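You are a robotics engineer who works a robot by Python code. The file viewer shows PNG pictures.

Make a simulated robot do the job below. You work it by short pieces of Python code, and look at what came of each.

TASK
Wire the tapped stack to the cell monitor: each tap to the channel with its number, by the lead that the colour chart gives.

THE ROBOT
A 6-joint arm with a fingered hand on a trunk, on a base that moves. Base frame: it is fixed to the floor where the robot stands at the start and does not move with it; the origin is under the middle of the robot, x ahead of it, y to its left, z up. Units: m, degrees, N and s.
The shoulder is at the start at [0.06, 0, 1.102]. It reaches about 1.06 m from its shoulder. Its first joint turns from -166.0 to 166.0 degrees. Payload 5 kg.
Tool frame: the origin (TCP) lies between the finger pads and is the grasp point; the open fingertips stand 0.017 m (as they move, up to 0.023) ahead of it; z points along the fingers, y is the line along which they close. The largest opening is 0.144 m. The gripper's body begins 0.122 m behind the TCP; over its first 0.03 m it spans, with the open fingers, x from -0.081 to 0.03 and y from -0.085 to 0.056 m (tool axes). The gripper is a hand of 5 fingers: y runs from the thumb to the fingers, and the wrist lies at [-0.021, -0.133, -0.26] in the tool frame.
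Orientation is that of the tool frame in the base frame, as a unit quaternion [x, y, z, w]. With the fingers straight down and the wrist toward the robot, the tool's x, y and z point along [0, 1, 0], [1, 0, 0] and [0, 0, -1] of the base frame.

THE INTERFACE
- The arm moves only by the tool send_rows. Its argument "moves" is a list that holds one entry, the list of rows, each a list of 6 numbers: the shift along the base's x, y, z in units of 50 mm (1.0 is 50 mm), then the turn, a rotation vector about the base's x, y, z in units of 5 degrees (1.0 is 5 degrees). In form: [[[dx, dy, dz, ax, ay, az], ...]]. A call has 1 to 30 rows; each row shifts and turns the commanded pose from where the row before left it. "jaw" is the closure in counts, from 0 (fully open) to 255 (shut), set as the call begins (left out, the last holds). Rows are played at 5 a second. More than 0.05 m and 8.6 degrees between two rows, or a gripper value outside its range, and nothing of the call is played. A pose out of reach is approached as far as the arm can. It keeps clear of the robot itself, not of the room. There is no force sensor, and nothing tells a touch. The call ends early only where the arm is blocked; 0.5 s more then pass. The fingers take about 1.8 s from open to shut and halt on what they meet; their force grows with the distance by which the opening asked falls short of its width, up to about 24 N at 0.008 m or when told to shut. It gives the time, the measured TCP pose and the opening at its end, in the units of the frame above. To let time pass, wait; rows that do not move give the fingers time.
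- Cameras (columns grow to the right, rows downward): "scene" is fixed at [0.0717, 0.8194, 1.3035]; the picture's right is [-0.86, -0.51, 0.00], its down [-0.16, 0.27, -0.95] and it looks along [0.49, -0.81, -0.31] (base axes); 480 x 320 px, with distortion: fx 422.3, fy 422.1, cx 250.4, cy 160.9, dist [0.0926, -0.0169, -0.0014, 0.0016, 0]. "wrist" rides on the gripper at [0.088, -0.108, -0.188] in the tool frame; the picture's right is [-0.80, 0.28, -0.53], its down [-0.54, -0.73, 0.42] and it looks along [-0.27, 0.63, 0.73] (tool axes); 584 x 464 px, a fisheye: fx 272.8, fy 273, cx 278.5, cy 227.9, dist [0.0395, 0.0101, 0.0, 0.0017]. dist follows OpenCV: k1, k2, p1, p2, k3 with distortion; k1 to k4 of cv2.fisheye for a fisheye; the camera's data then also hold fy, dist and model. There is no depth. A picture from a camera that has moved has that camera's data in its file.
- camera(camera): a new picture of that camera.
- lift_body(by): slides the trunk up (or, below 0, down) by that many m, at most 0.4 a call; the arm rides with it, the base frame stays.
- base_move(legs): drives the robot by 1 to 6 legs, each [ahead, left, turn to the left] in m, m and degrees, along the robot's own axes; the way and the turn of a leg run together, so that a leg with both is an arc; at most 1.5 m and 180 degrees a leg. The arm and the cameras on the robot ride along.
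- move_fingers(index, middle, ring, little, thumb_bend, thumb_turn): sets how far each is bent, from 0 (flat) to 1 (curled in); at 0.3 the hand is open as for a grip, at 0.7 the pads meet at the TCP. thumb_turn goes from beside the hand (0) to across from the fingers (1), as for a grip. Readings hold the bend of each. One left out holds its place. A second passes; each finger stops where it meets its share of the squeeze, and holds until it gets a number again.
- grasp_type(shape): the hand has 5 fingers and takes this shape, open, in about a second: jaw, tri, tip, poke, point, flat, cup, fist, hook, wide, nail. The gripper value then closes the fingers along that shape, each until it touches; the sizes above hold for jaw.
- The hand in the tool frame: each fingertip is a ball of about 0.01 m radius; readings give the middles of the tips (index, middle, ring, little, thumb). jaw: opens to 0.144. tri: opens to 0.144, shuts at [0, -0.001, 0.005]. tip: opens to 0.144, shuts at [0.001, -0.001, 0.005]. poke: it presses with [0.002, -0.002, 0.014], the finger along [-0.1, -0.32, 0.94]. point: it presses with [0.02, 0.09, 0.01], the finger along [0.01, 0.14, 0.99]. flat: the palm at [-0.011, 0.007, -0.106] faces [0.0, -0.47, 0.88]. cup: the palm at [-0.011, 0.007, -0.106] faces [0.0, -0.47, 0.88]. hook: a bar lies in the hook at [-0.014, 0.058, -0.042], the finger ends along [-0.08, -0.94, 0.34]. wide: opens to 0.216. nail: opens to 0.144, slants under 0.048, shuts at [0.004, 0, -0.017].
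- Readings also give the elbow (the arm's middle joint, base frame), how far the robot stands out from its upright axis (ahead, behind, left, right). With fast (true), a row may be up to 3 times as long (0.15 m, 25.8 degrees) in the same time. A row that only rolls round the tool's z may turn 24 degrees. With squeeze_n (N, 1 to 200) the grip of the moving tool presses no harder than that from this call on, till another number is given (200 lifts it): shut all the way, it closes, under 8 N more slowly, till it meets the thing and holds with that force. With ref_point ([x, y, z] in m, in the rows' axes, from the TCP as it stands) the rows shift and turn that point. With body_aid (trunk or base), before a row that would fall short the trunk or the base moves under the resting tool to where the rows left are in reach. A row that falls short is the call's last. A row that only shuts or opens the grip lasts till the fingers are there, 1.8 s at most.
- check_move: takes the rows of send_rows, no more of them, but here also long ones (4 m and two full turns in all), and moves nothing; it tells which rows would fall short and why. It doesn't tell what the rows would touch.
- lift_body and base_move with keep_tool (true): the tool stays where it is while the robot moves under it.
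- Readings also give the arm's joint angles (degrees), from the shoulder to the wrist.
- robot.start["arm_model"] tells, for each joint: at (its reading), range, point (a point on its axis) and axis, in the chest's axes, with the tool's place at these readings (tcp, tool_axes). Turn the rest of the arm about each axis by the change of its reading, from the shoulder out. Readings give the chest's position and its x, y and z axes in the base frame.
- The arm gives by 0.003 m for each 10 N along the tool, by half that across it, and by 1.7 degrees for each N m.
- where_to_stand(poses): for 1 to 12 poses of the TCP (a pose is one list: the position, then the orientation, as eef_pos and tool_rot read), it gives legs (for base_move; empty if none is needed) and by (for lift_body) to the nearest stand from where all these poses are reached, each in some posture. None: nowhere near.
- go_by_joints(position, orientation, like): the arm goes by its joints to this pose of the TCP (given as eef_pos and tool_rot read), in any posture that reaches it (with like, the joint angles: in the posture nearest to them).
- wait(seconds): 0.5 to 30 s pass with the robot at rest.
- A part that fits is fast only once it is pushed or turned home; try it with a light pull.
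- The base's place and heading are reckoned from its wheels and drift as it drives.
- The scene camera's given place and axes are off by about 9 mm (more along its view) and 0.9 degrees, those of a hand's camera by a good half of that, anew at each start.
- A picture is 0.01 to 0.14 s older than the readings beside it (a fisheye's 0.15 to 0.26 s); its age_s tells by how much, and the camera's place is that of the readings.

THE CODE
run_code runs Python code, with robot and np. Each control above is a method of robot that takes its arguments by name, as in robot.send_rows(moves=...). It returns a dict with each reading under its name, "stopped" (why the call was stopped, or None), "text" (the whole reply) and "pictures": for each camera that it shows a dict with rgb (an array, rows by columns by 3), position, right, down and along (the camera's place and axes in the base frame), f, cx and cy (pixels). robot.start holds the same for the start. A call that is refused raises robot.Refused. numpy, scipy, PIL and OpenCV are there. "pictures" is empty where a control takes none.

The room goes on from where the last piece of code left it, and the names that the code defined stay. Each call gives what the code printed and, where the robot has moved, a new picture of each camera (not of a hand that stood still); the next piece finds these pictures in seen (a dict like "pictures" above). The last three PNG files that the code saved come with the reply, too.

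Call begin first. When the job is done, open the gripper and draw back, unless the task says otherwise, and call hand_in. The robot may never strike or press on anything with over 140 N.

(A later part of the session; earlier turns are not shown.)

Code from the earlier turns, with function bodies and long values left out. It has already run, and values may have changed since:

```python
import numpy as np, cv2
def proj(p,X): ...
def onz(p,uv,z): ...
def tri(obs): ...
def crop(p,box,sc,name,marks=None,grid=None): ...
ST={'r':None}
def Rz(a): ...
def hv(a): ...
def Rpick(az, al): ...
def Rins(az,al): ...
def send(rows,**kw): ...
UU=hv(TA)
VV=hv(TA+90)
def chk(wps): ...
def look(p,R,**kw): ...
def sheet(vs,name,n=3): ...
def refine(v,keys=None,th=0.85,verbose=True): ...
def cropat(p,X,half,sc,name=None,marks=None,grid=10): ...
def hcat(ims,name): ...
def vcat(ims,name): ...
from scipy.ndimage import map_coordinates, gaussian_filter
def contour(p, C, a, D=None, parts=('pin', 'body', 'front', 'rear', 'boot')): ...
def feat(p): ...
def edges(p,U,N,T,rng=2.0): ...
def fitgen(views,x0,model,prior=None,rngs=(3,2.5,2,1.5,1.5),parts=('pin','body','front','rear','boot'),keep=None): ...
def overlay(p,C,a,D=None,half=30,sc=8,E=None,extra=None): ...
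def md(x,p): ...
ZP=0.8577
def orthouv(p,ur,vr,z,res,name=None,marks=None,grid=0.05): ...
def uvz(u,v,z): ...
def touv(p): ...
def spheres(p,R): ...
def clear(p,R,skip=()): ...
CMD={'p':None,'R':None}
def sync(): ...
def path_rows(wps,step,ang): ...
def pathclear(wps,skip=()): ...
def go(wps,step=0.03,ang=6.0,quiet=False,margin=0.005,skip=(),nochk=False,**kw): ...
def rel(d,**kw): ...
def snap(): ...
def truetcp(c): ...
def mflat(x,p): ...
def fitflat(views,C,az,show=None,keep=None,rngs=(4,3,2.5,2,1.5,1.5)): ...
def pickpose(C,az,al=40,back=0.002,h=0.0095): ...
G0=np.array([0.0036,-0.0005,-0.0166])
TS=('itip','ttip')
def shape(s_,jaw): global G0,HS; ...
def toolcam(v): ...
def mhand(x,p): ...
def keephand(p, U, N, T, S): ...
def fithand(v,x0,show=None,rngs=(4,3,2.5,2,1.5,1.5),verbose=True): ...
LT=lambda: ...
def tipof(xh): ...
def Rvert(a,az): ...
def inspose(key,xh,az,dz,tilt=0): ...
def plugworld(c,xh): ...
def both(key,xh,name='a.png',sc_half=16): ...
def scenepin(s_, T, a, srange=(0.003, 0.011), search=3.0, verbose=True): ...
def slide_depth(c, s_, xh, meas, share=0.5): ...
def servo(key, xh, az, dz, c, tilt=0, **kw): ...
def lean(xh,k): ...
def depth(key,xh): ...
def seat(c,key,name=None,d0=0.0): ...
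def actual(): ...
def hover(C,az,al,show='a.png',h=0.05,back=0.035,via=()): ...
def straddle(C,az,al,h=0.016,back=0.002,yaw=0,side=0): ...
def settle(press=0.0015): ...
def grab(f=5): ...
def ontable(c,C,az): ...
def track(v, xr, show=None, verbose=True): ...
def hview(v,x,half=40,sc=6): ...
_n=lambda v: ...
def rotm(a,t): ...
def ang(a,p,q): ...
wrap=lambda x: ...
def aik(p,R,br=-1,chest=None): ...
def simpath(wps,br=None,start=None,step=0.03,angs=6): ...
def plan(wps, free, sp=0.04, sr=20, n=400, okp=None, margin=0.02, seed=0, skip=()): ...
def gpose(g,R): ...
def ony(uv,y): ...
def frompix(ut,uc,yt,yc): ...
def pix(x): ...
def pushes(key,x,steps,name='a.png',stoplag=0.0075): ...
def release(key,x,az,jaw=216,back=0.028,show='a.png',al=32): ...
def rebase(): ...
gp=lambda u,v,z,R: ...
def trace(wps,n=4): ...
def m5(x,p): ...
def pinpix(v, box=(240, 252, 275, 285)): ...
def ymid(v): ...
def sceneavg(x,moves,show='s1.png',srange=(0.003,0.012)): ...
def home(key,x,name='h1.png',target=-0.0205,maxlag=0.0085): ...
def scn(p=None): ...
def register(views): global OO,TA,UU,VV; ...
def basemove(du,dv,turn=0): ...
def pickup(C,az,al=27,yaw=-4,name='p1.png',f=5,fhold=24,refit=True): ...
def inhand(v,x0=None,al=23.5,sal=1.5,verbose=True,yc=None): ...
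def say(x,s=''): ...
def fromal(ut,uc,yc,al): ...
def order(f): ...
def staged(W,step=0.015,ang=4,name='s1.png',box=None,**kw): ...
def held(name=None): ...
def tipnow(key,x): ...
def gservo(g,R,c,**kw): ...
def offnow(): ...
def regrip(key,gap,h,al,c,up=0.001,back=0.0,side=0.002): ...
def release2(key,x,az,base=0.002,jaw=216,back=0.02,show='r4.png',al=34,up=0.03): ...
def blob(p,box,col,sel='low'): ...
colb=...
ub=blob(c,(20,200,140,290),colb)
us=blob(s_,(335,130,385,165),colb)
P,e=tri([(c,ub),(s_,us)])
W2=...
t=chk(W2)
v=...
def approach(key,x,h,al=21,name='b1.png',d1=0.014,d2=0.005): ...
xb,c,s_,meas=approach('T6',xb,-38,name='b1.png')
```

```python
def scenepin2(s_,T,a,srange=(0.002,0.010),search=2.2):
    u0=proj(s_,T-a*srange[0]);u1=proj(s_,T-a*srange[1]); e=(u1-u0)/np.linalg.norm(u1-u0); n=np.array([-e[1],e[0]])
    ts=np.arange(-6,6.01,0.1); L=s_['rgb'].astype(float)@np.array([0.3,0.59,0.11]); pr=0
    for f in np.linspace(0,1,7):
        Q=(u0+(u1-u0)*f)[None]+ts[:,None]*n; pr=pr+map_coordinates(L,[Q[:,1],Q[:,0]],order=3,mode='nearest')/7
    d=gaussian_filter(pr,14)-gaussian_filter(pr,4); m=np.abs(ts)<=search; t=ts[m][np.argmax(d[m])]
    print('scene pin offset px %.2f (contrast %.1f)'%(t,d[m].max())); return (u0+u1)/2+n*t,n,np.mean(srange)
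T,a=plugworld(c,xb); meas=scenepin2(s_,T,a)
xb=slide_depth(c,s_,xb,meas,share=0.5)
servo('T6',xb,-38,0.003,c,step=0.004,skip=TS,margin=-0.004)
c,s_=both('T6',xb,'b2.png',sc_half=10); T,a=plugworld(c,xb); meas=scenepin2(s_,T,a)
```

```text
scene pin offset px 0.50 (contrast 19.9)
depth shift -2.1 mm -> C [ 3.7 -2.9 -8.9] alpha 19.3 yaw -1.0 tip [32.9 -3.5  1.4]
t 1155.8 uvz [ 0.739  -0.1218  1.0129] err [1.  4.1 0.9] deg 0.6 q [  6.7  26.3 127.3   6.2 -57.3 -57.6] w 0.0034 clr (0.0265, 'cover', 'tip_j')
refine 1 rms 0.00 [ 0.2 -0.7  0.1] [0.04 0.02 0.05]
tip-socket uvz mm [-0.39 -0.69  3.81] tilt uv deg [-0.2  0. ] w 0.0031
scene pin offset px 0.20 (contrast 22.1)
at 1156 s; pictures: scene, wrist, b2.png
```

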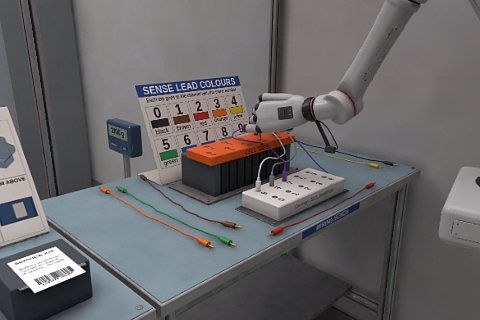

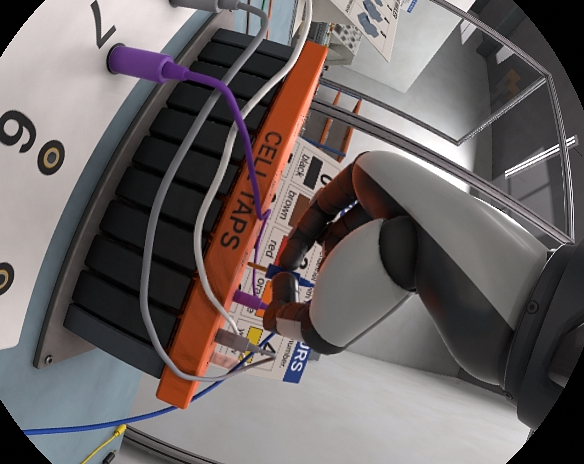

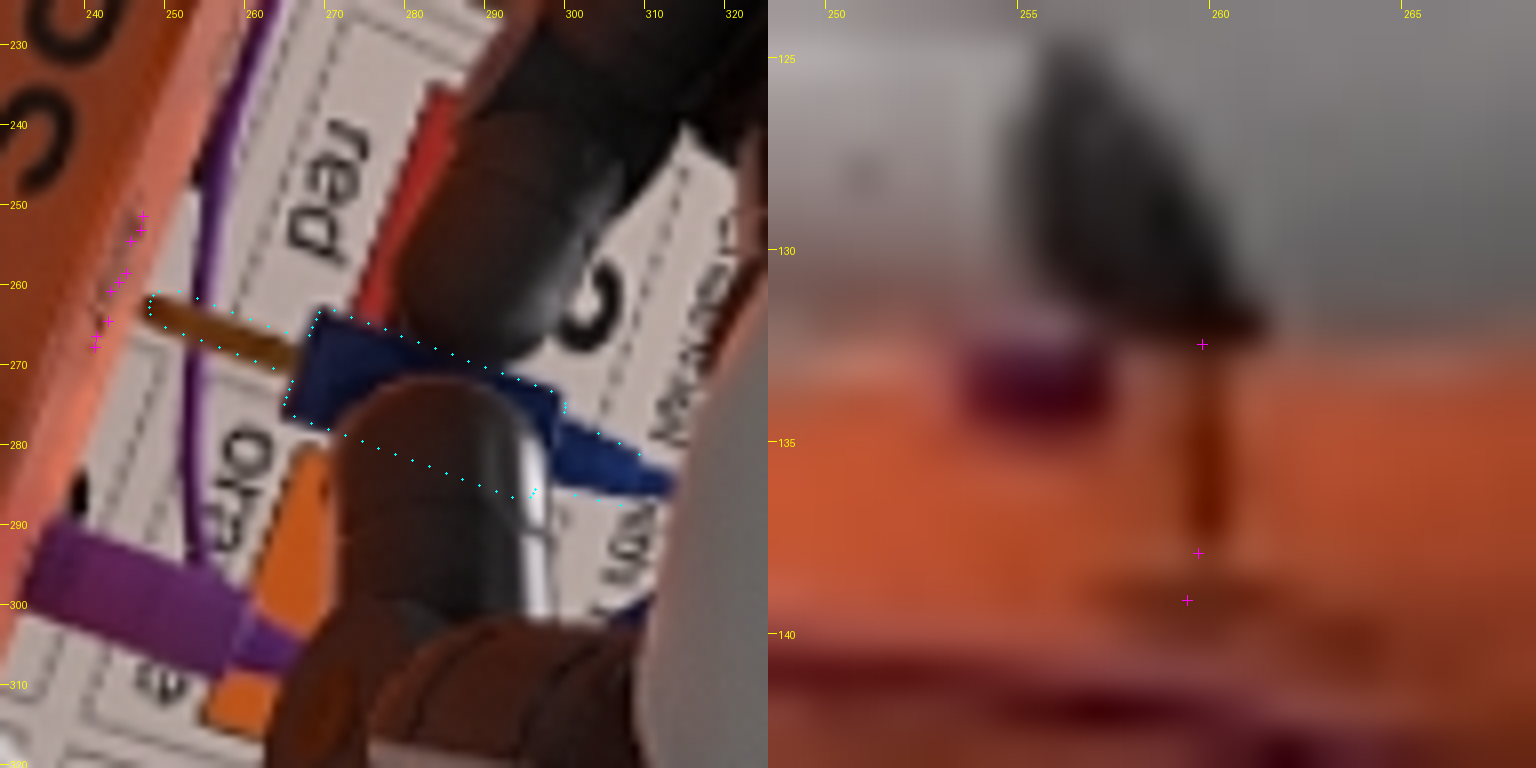

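```python
rel(UU*0.0009+VV*0.0014,step=0.003,skip=TS,margin=0,quiet=True)
z=pushes('T6',xb,[.004,.003,.003],'q1.png',stoplag=0.007)
```

```text
cmd [ 1.3 -3.9 -1.4] read [-0.6  0.6 -0.1] cam [1.2 0.9 0.8] 0.0031
cmd [ 1.3 -3.9 -4.4] read [-0.   0.3 -1.4] cam [ 0.8  0.3 -1.9] 0.0033
cmd [ 1.3 -3.9 -7.4] read [ 0.7  0.4 -6.9] cam [ 0.5 -0.2 -5.9] 0.0027
at 1161 s; pictures: scene, wrist, q1.png
```

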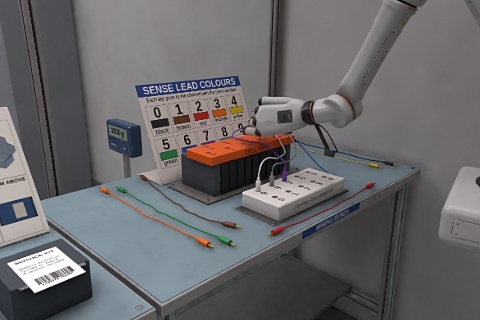

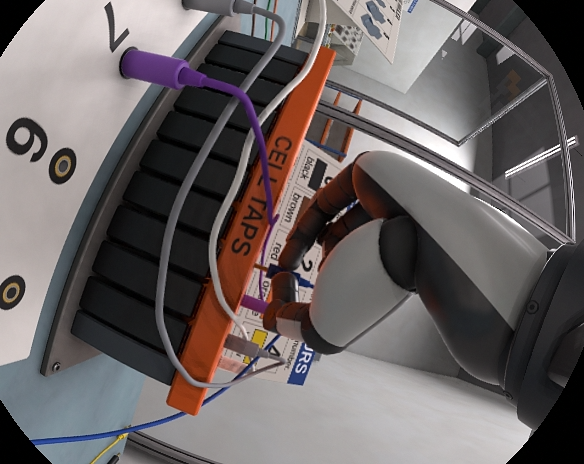

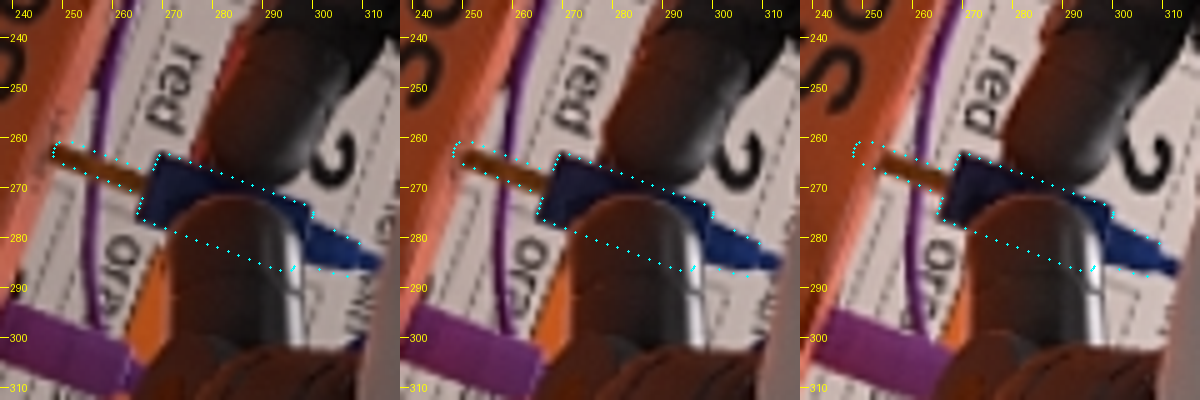

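```python
z=home('T6',xb,'h3.png',maxlag=0.0105)
```

```text
cmd [  1.3  -3.9 -11.4] read [ 1.2  1.4 -9.3] cam [ 2.5  1.6 -8.2] 0.0025
cmd [  1.3  -3.9 -15.4] read [ 1.7  2.2 -8.9] cam [ 0.9  2.  -8.2] 0.0023
cmd [  1.3  -3.9 -17.9] read [  0.3   1.  -16.9] cam [  0.6   0.3 -15.1] 0.0015
cmd [  1.3  -3.9 -20.4] read [  0.4   1.3 -17.1] cam [  0.7   0.5 -15.2] 0.0016
cmd [  1.3  -3.9 -22.9] read [ -0.4   1.6 -16.2] cam [ -0.4   1.2 -15.6] 0.0017
cmd [  1.3  -3.9 -25.4] read [ -0.3   1.2 -18.8] cam [  0.   -0.1 -17.7] 0.002
at 1169 s; pictures: scene, wrist, h3.png
```

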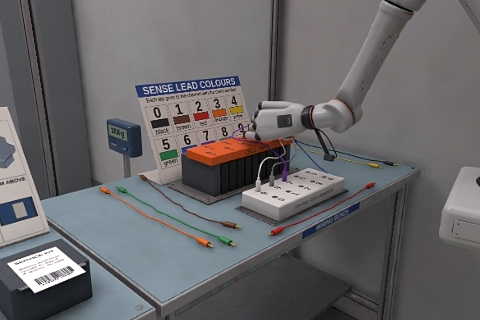

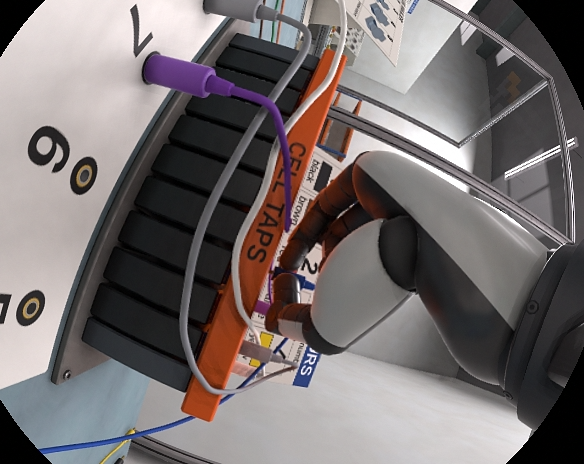

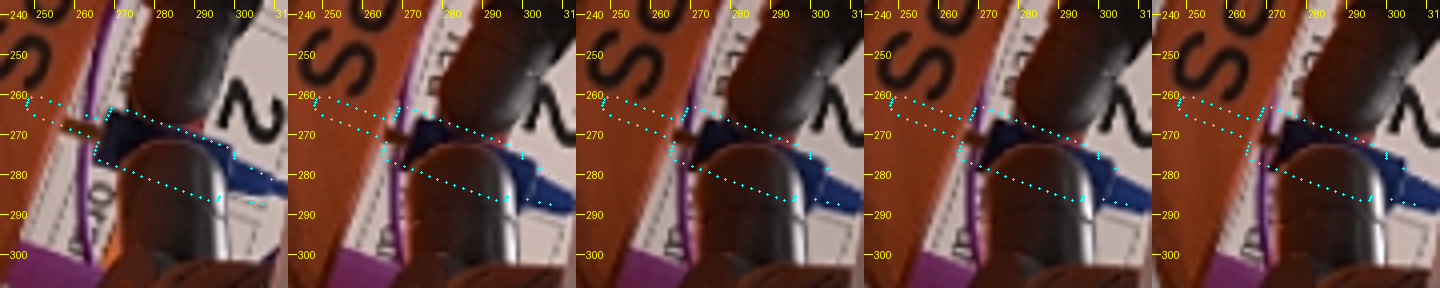

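```python
z=pushes('T6',xb,[.002,.002],'q2.png',stoplag=0.011)
```

```text
cmd [  1.3  -3.9 -27.4] read [ -0.1   0.4 -20. ] cam [ -0.    0.7 -21. ] 0.0025
cmd [  1.3  -3.9 -29.4] read [  0.8   0.5 -22.8] cam [  1.   -0.5 -22.7] 0.0023
at 1172 s; pictures: scene, wrist, q2.png
```

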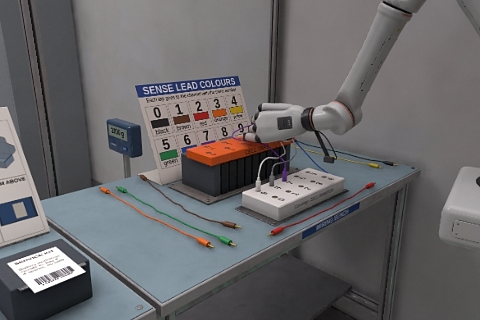

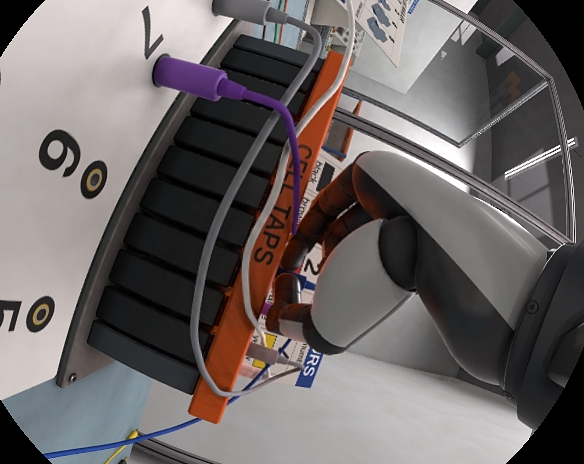

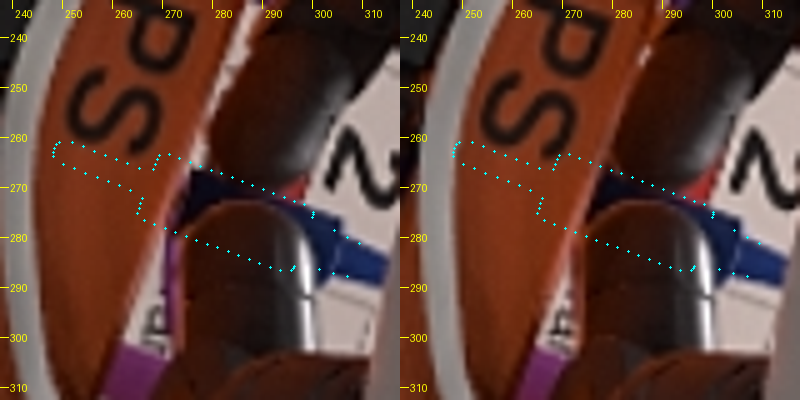

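```python
c=release2('T6',xb,-38,show='r5.png')
```

```text
cmd [  1.3  -3.9 -29.4] read [  0.8   0.5 -22.8] cam [  1.   -0.5 -22.7] 0.0023
t 1178.9 uvz [ 0.7152 -0.1097  1.0292] err [-0.1  4.   2.8] deg 0.6 q [  7.4  16.6 126.  -16.  -31.5 -44.1] w 0.0226 clr (0.0261, 'cover', 'idip')
refine 5 rms 0.11 [-1.6 -0.7 -1.1] [-0.   -0.02  0.13]
T6 gap mm -0.1 res 0.18
at 1179 s; pictures: scene, wrist, r5.png
```

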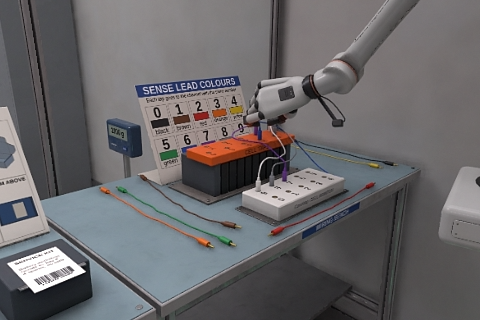

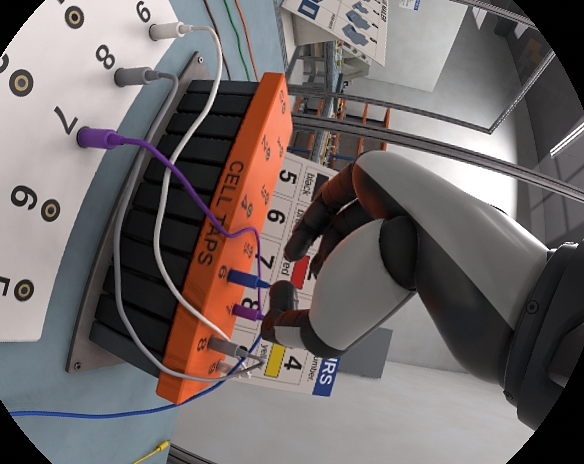

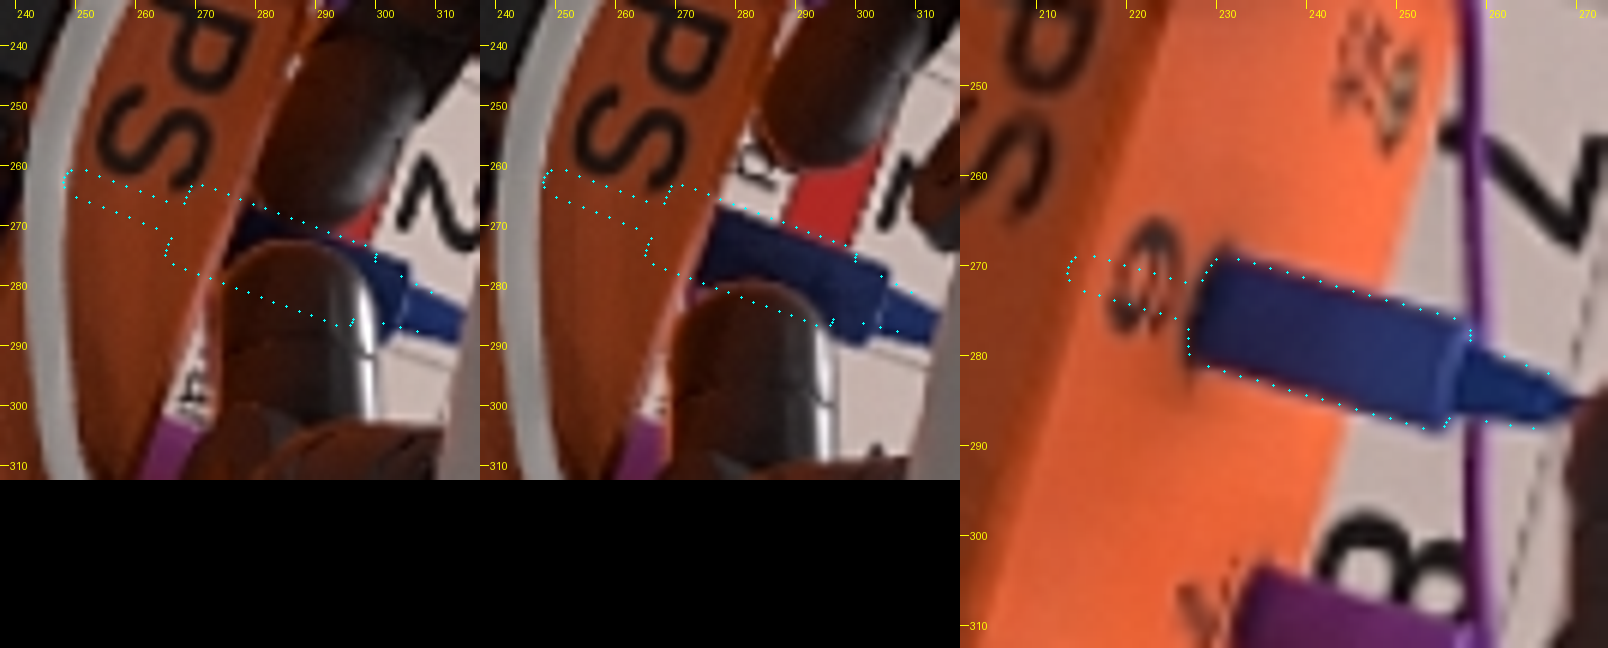

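```python
g=CMD['p']+CMD['R']@G0
go([gpose(g-hv(-30)*0.04+[0,0,0.02],Rins(-30,36))],step=0.015,skip=TS,margin=0)
go([gpose(uvz(0.60,-0.15,1.13),Rins(-10,65))],step=0.025)
v1=snap(); c1=refine(v1)
go([gpose(uvz(0.53,-0.26,1.05),Rins(0,90))],step=0.025)
v2=snap(); c2=refine(v2); s_=scn()
hcat([orthouv(c1,(0.5,0.87),(-0.35,0.05),0.978,0.0006,None,grid=0.05),orthouv(c2,(0.42,0.79),(-0.5,-0.1),ZP,0.0006,None,grid=0.05)],'o1.png')
crop(s_,(230,90,390,210),9,'z1.png',grid=20)
```

```text
t 1180.6 uvz [ 0.6766 -0.096   1.0475] err [-0.9  4.2  1.6] deg 0.5 q [  9.9   9.9 130.4 -38.8 -32.4 -26.1] w 0.0226 clr (0.0534, 'cover', 'idip')
t 1182.4 uvz [ 0.6098 -0.1433  1.1184] err [0.9 5.6 1.9] deg 0.4 q [  24.5    9.1  107.4 -110.5  -72.7   63. ] w 0.0226 clr (0.0795, 'cover', 'itip')
refine 9 rms 0.04 [-0.1 -1.6  0.1] [-0.02  0.1   0.02]
t 1185.4 uvz [ 0.534  -0.2569  1.0357] err [1.  1.6 2.3] deg 0.3 q [  33.1   25.7   94.8 -119.  -100.2   77.4] w 0.0226 clr (0.1451, 'monitor', 'itip')
refine 4 rms 0.04 [ 0.3 -0.5  0.5] [0.01 0.08 0.1 ]
at 1186 s; pictures: scene, wrist, o1.png, z1.png
```

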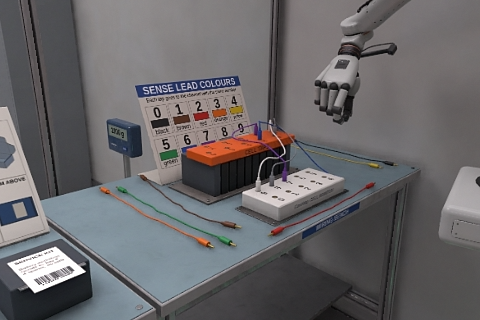

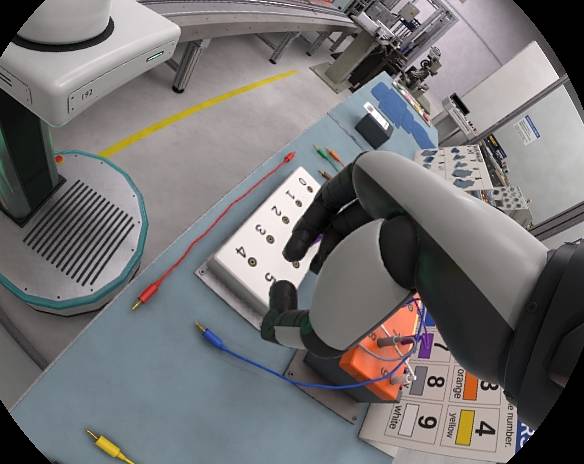

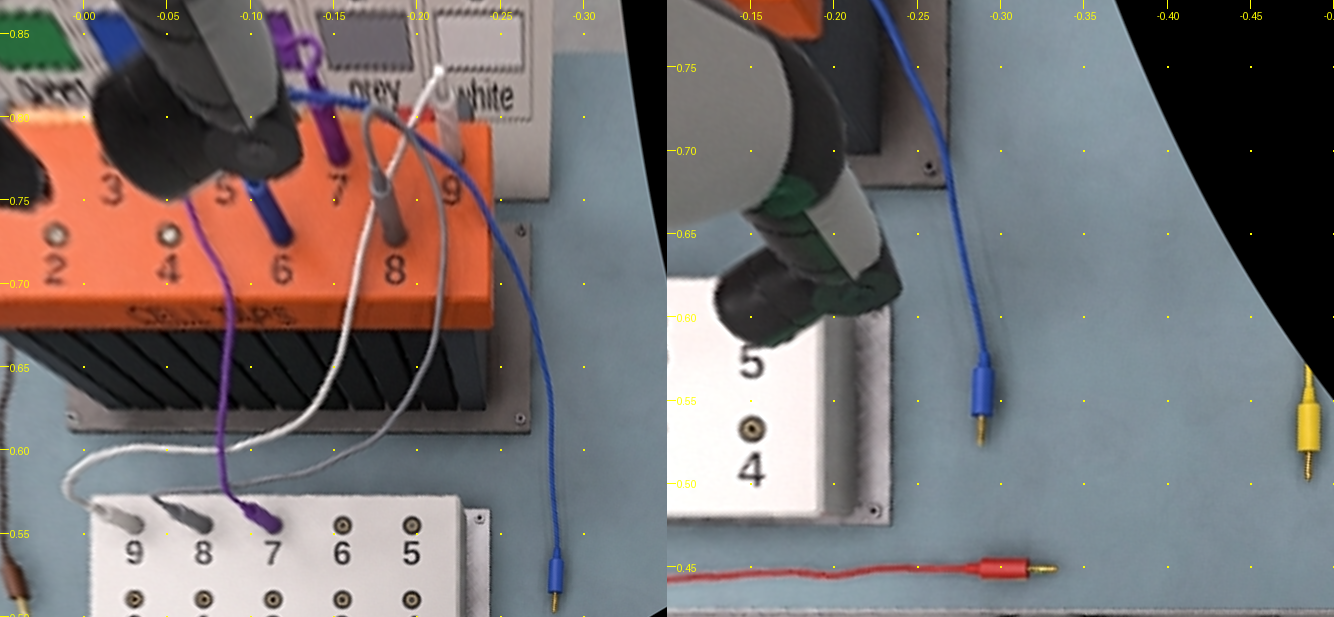

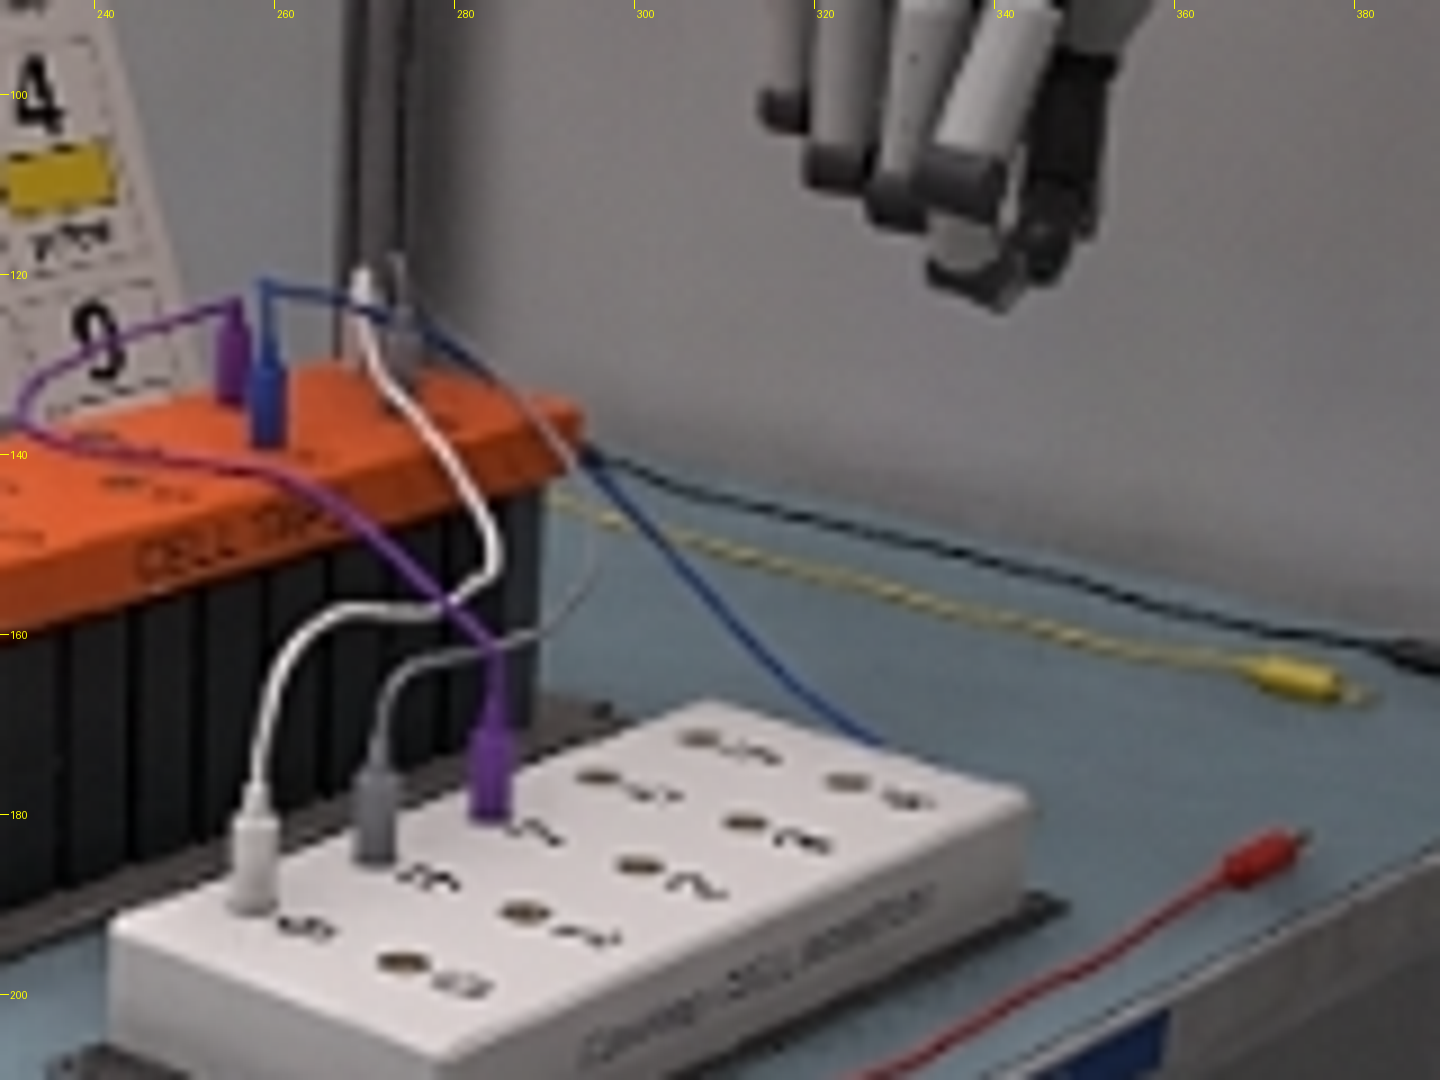

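```python
Ct,azt=fitflat([c2],uvz(0.555,-0.289,ZP),165,'f1.png')
for al_ in(27,23,20):
  for yw in(-8,-4,0):
    p,R=pickpose(Ct,azt+yw,al_); p=p+R[:,1]*0.002; print(al_,yw,np.round(aik(p,R)),clear(p,R,TS)[:4])
```

```text
flat fit uv [ 0.5546 -0.2892  0.8577] az 164.4 med res 0.11
27 -8 [  36.   60.   72. -118. -100.  104.] [(0.004, 'monitor', 'ipip'), (0.0043, 'table', 'rpip'), (0.0044, 'mflange', 'idip'), (0.0242, 'plate', 'lpip')]
27 -4 [  35.   61.   70. -119. -103.  103.] [(0.0025, 'monitor', 'ipip'), (0.004, 'mflange', 'idip'), (0.0043, 'table', 'rpip'), (0.0261, 'plate', 'lpip')]
27 0 [  34.   62.   69. -120. -105.  103.] [(0.0013, 'monitor', 'ipip'), (0.0025, 'mflange', 'rpip'), (0.0043, 'table', 'rpip'), (0.0285, 'plate', 'lpip')]
23 -8 [  36.   57.   77. -120.  -95.   98.] [(0.0036, 'monitor', 'ipip'), (0.0045, 'mflange', 'idip'), (0.0059, 'table', 'idip'), (0.0273, 'plate', 'lpip')]
23 -4 [  35.   58.   75. -120.  -97.   97.] [(0.0022, 'monitor', 'ipip'), (0.0041, 'mflange', 'idip'), (0.0059, 'table', 'idip'), (0.0291, 'plate', 'lpip')]
23 0 [  34.   58.   73. -121. -100.   97.] [(0.0012, 'monitor', 'ipip'), (0.0038, 'mflange', 'idip'), (0.0059, 'table', 'idip'), (0.0314, 'plate', 'lpip')]
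20 -8 [  37.   54.   80. -120.  -91.   94.] [(0.0032, 'monitor', 'ipip'), (0.0045, 'mflange', 'idip'), (0.0059, 'table', 'idip'), (0.0301, 'plate', 'lpip')]
20 -4 [  36.   55.   78. -121.  -93.   93.] [(0.002, 'monitor', 'ipip'), (0.0041, 'mflange', 'idip'), (0.0059, 'table', 'idip'), (0.0319, 'plate', 'lpip')]
20 0 [  35.   56.   77. -122.  -96.   93.] [(0.0011, 'monitor', 'ipip'), (0.0039, 'mflange', 'idip'), (0.0059, 'table', 'idip'), (0.0341, 'plate', 'lpip')]
at 1186 s; pictures: f1.png
```

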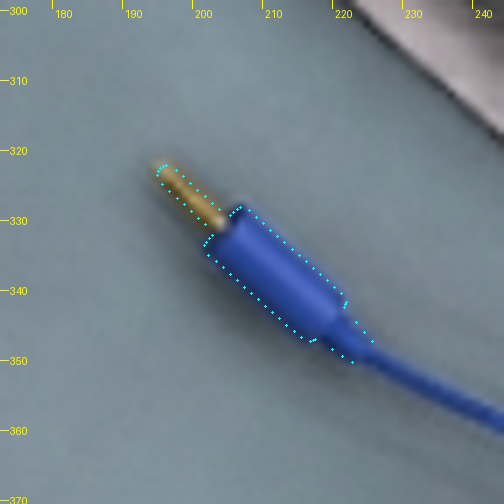

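```python
Ct,azt,c=hover(Ct,azt-6,23,show=None,h=0.06,back=0.0,via=[gpose(uvz(0.55,-0.31,0.98),Rpick(160,15))])
c1,g=straddle(Ct,azt,23,h=0.017,yaw=-6,side=-0.001)
C2,az2=fitflat([c1],Ct,azt,keep=keephand,rngs=(3,2.5,2,1.5))
overlay(c1,C2,hv(az2),half=60,sc=6).save('f3.png')
```

```text
t 1188.0 uvz [ 0.5532 -0.2843  0.9096] err [0.6 4.2 2.6] deg 0.6 q [  35.4   50.7   77.4 -117.9 -102.1  103.3] w 0.0226 clr (0.024, 'cover', 'lmcp')
refine 5 rms 0.04 [ 0.5 -0.5  0.5] [-0.06  0.17  0.08]
flat fit uv [ 0.5544 -0.2894  0.8577] az 163.7 med res 0.11
straddle: G-plug along,side,height mm [-2.1 -0.8 15.9]
flat fit uv [ 0.554  -0.2878  0.8577] az 165.5 med res 0.08
at 1192 s; pictures: scene, wrist, f3.png
```

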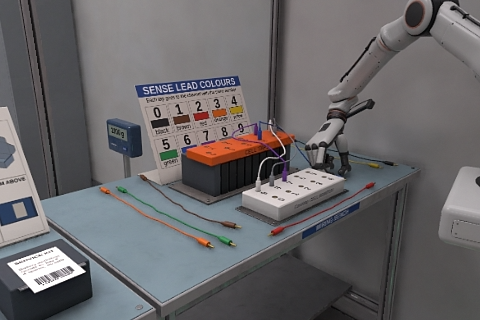

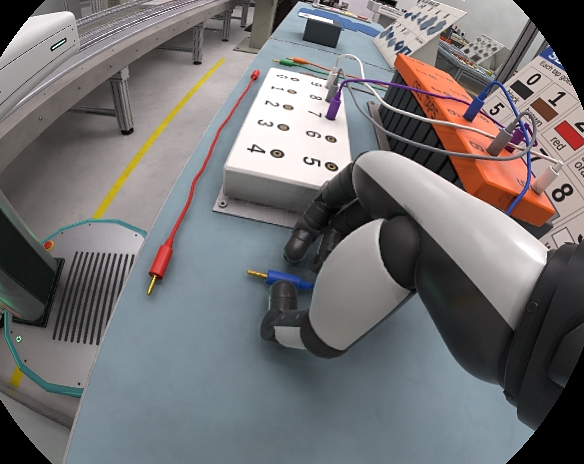

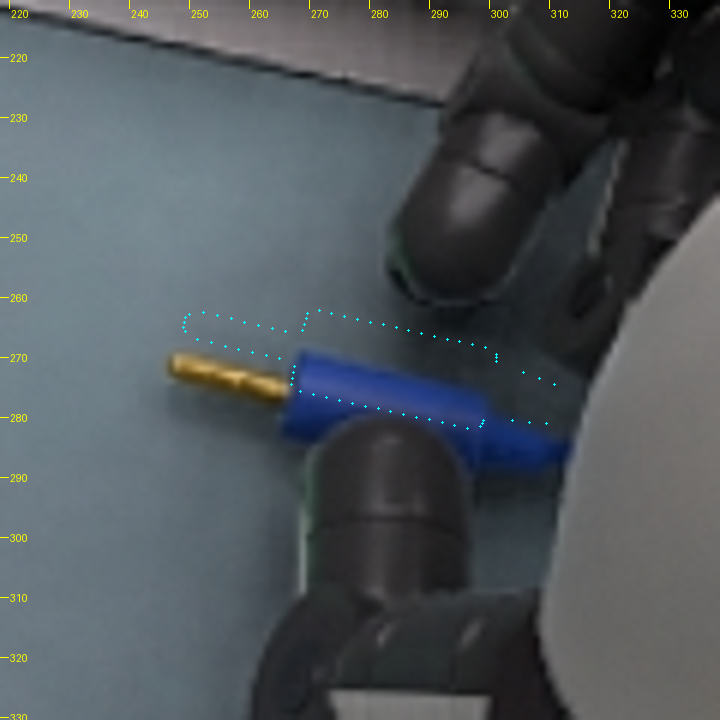

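```python
Cg=onz(c1,(283,279.5),ZP); C2,az2=fitflat([c1],Cg,az2,keep=keephand,rngs=(3,2.5,2,1.5))
def finish_pick(C2,az,al,g,yaw=-4,side=0.002,name='p1.png',f=5,fhold=24,lift=0.025):
    p,R=pickpose(C2,az+yaw,al,h=0.017); e=p+R@G0+R[:,1]*side-g; e[2]=0
    print('shift',np.round(e*1000,1))
    if np.linalg.norm(e)>0.0012: rel(e,skip=TS,margin=0.001,quiet=True,step=0.004)
    c1=settle(); c2=grab(f)
    if ST['r']['gripper_width']<0.004: hcat([crop(c_,(235,225,335,325),6,None,grid=10) for c_ in(c1,c2)],name); raise RuntimeError('bad grip')
    send([[0]*6]*2,jaw=255,squeeze_n=fhold)
    rel([0,0,lift],step=0.006,skip=TS,margin=-0.01); v=snap(); held(); x=inhand(v,al=al-3)
    hcat([hview(c1,x),hview(c2,x),hview(v,x)],name); return x
xq=finish_pick(C2,azt,23,g,yaw=-6,side=0.001,name='p4.png')
```

```text
flat fit uv [ 0.5537 -0.2953  0.8577] az 164.9 med res 0.21
shift [-1.5 -3.8  0. ]
G height 15.5 -> 9.6
closed 0.0052 [0.0053, 0.0102, -0.0161] [0.0042, -0.019, -0.0176]
t 1198.6 uvz [ 0.5531 -0.2936  0.8699] err [0.2 5.  3.6] deg 0.4 q [  36.7   54.6   76.5 -119.1  -97.8   99.4] w 0.0021 clr (0.0151, 'table', 'idip')
plug C [  2.3  -4.3 -11. ] alpha 20.2 yaw -6.0 tip [31.1 -7.6 -0.4] r -12.3 px [[249.2, 266.5], [284.7, 276.6]] res 0.25 w 0.0021
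at 1199 s; pictures: scene, wrist, p4.png
```

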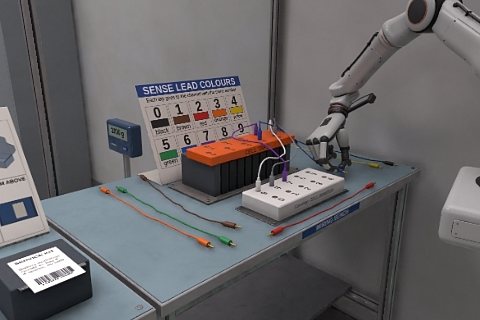

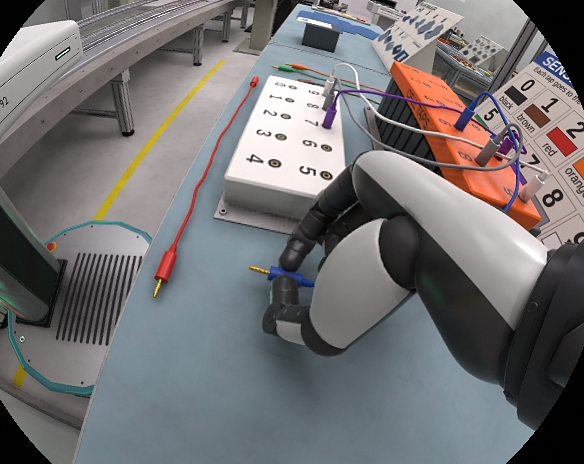

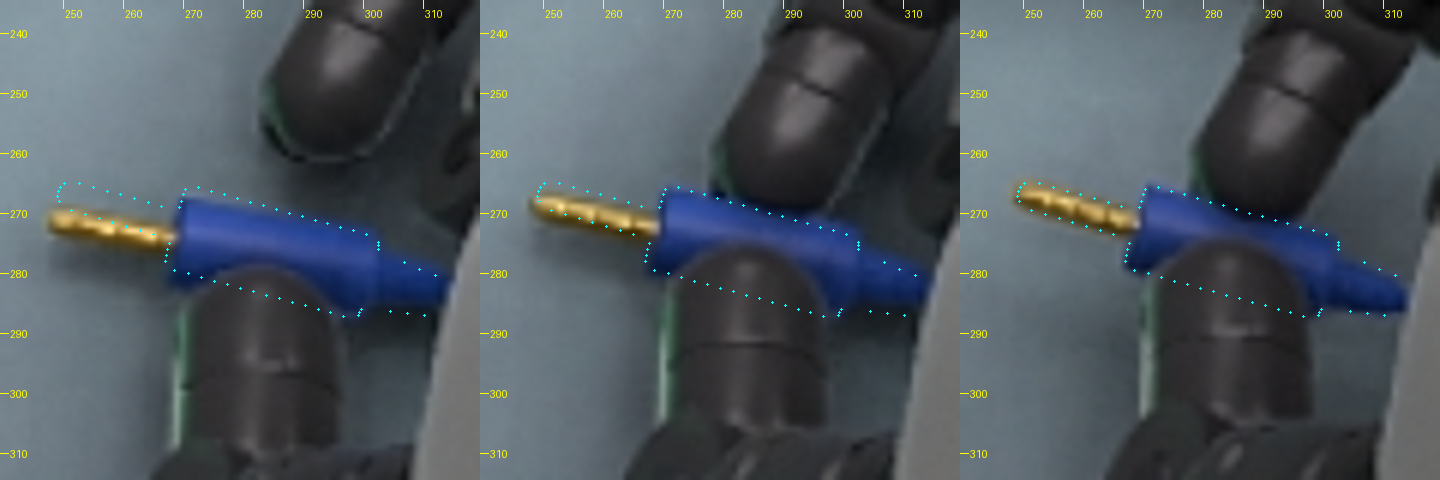

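```python
p,R=inspose('M6',xq,12,-0.02); print(np.round(aik(p,R)),clear(p,R,TS)[:4])
W=[gpose(uvz(0.55,-0.30,0.95),Rins(-15,100)),gpose(uvz(0.555,-0.26,1.01),Rins(-5,60)),gpose(uvz(0.57,-0.17,1.0),Rins(8,28)),gpose(uvz(0.575,-0.13,0.98),Rins(12,22))]
t=chk(W); print(t,pathclear(W,TS))
if t.startswith('every'):
    staged(W,step=0.012,ang=4,name='s8.png',box=(230,60,400,220))
    v=snap(); xq=inhand(v,xq,al=20)
    p,R=inspose('M6',xq,12,-0.02); print(np.round(aik(p,R)),clear(p,R,TS)[:4])
    hview(v,xq,sc=8).save('i4.png')
```

```text
[ 35.  44. 123. -60. -92. -33.] [(-0.0018, 'monitor', 'tip_j'), (0.0028, 'table', 'cam'), (0.0382, 'mflange', 'tip_j'), (0.0879, 'plate', 'tip_j')]
every row is in reach (0.0328, 'cover', 'lmcp')
t 1201.1 uvz [ 0.5497 -0.2949  0.9342] err [0.1 4.7 1.2] deg 0.7 q [  36.6   40.8   87.7 -121.   -93.4   85.4] w 0.0026 clr (0.0328, 'cover', 'lmcp')
t 1203.8 uvz [ 0.5658 -0.2544  0.9999] err [0.3 3.5 2.5] deg 0.4 q [  40.2   17.8  116.  -105.4  -73.7   31.6] w 0.0022 clr (0.0617, 'cover', 'lpip')
t 1206.0 uvz [ 0.5835 -0.1598  0.9986] err [-0.7  4.1  3.2] deg 0.2 q [ 38.5  22.9 128.  -75.2 -82.3 -17.6] w 0.0022 clr (0.0952, 'monitor', 'idip')
t 1207.3 uvz [ 0.5895 -0.118   0.9793] err [0.6 4.4 2.2] deg 0.4 q [ 34.7  29.  127.4 -68.9 -85.6 -26.7] w 0.0022 clr (0.0745, 'monitor', 'idip')
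plug C [ 2.6 -4.2 -9.9] alpha 20.0 yaw -2.2 tip [31.6 -5.3  0.7] r -11.4 px [[249.1, 264.4], [283.8, 276.6]] res 0.22 w 0.0022
[ 35.  43. 124. -63. -89. -36.] [(0.0021, 'monitor', 'tip_j'), (0.0105, 'table', 'cam'), (0.0421, 'mflange', 'tip_j'), (0.0896, 'plate', 'tip_j')]
at 1208 s; pictures: scene, wrist, i4.png
```

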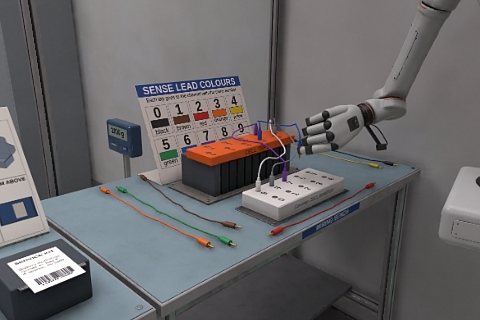

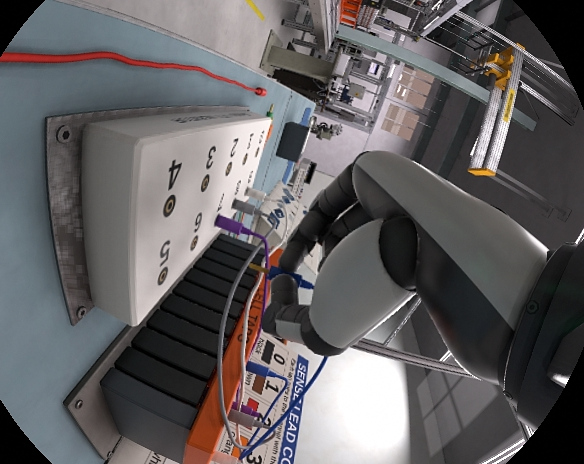

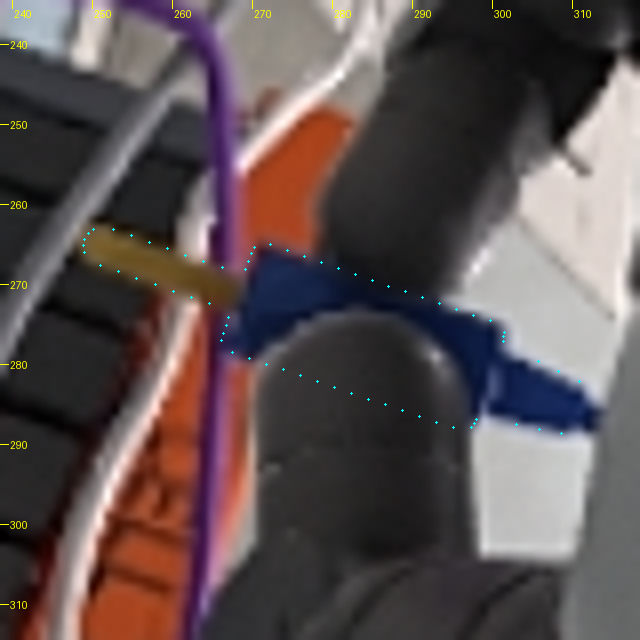

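```python
def approach(key,x,h,al=21,name='b1.png',d1=0.014,d2=0.005,d0=None):
    if d0:
        p,R=inspose(key,x,h,d0); go([(p-hv(h)*0.008,R)],step=0.012,skip=TS,quiet=True)
    c=refine(snap(),verbose=False); servo(key,x,h,d1,c,step=0.008,skip=TS,margin=0,quiet=True)
    v=snap(); x=inhand(v,x,al=al,verbose=False); c=refine(v,verbose=False); servo(key,x,h,d2,c,step=0.004,skip=TS,margin=0)
    v=snap(); x=inhand(v,x,al=al)
    c,s_=both(key,x,name,sc_half=10); print('camera uvz',np.round(touv(c['position']),3))
    T,a=plugworld(c,x); meas=scenepin2(s_,T,a,(0.001,0.006)); return x,c,s_,meas
xq,c,s_,meas=approach('M6',xq,12,al=20,name='b3.png',d0=0.03)
```

```text
t 1211.7 uvz [ 0.5917 -0.1134  0.9313] err [-1.   4.3  2.4] deg 0.5 q [ 34.9  39.5 125.1 -62.3 -90.3 -32.7] w 0.0017 clr (0.0234, 'monitor', 'tip_j')
plug C [ 2.3 -4.2 -9.5] alpha 20.1 yaw -3.2 tip [31.3 -5.9  1.1] r -10.9 px [[249.0, 265.3], [283.8, 276.9]] res 0.16 w 0.0017
no sockets
tip-socket uvz mm [-0.38  0.64  6.58] tilt uv deg [0.2 0.2] w 0.0017
camera uvz [ 0.444 -0.304  0.907]
scene pin offset px -0.40 (contrast 25.4)
at 1213 s; pictures: scene, wrist, b3.png
```

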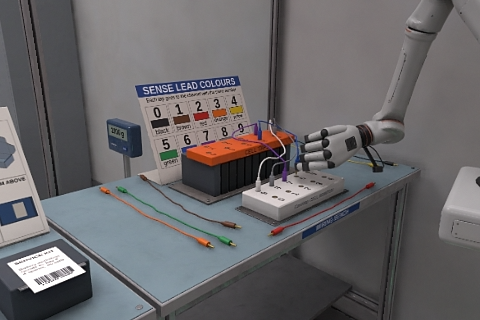

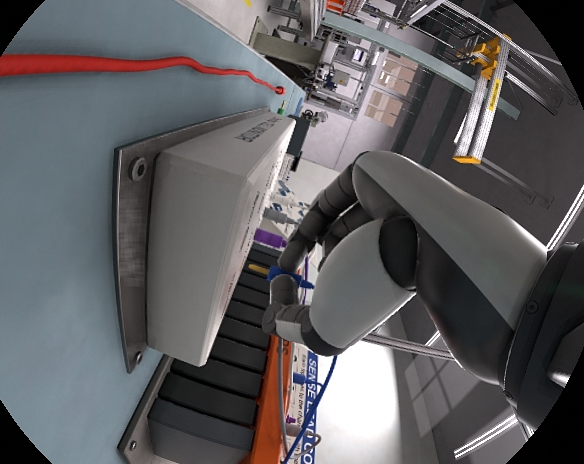

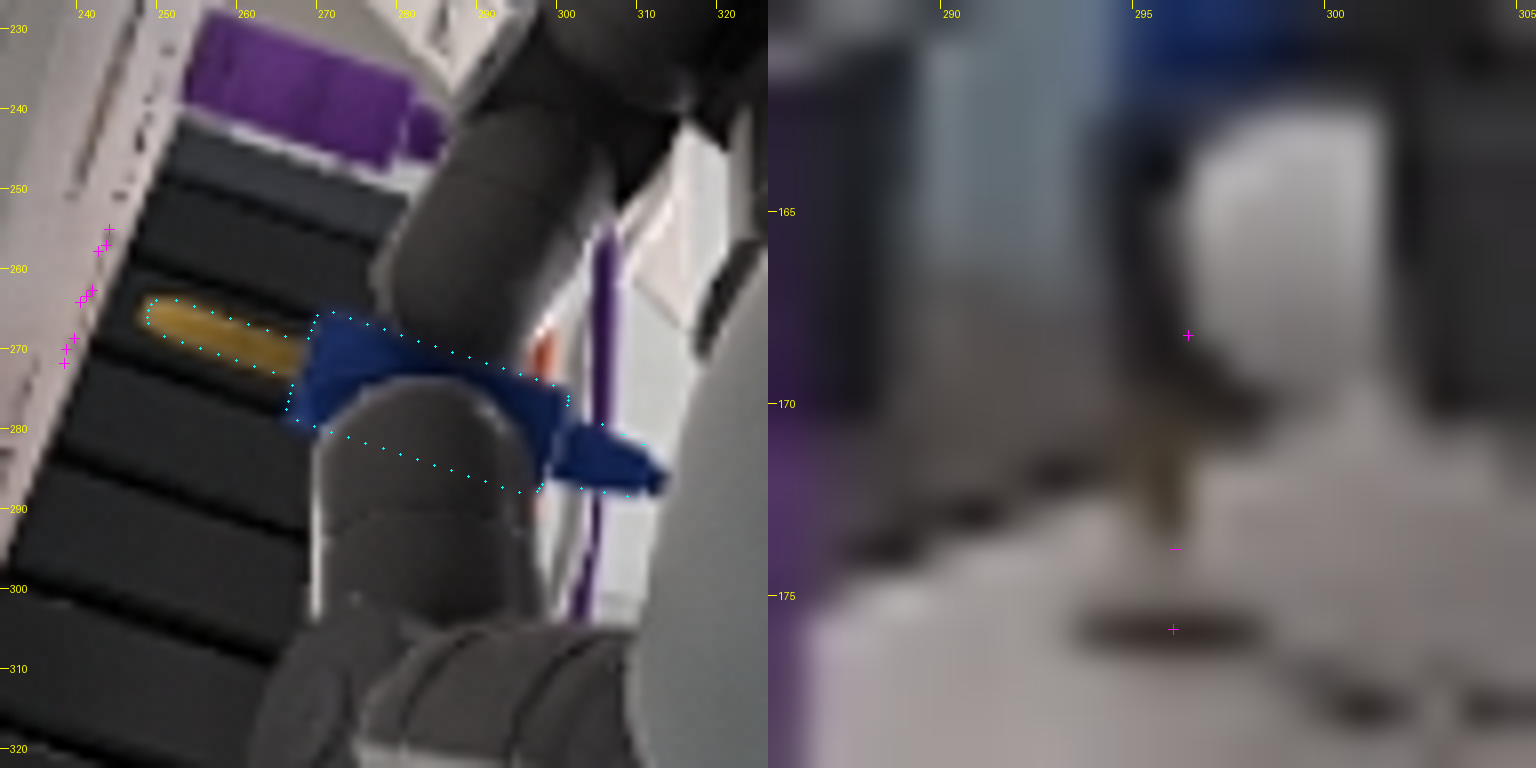

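```python
xq=slide_depth(c,s_,xq,meas,share=0.5)
servo('M6',xq,12,0.003,c,step=0.004,skip=TS,margin=-0.004)
z=pushes('M6',xq,[.004,.003,.002],'q3.png',stoplag=0.008)
```

```text
depth shift 1.3 mm -> C [ 2.1 -3.9 -8.9] alpha 21.1 yaw -2.6 tip [31.  -5.3  2.2]
t 1213.3 uvz [ 0.5914 -0.115   0.9285] err [-1.4  3.8  3.4] deg 0.4 q [ 34.8  39.1 124.7 -64.  -88.7 -31.8] w 0.0017 clr (0.0208, 'monitor', 'tip_j')
cmd [ 2.3 -3.6 -4.7] read [-0.2  1.3 -1.2] cam [ 0.8  0.1 -0.4] 0.0017
cmd [ 2.3 -3.6 -7.7] read [ 0.1  0.2 -4.3] cam [ 0.2  0.8 -4.7] 0.0016
cmd [ 2.3 -3.6 -9.7] read [ 1.4  1.1 -5.4] cam [ 0.1  0.3 -5.6] 0.0015
at 1217 s; pictures: scene, wrist, q3.png
```

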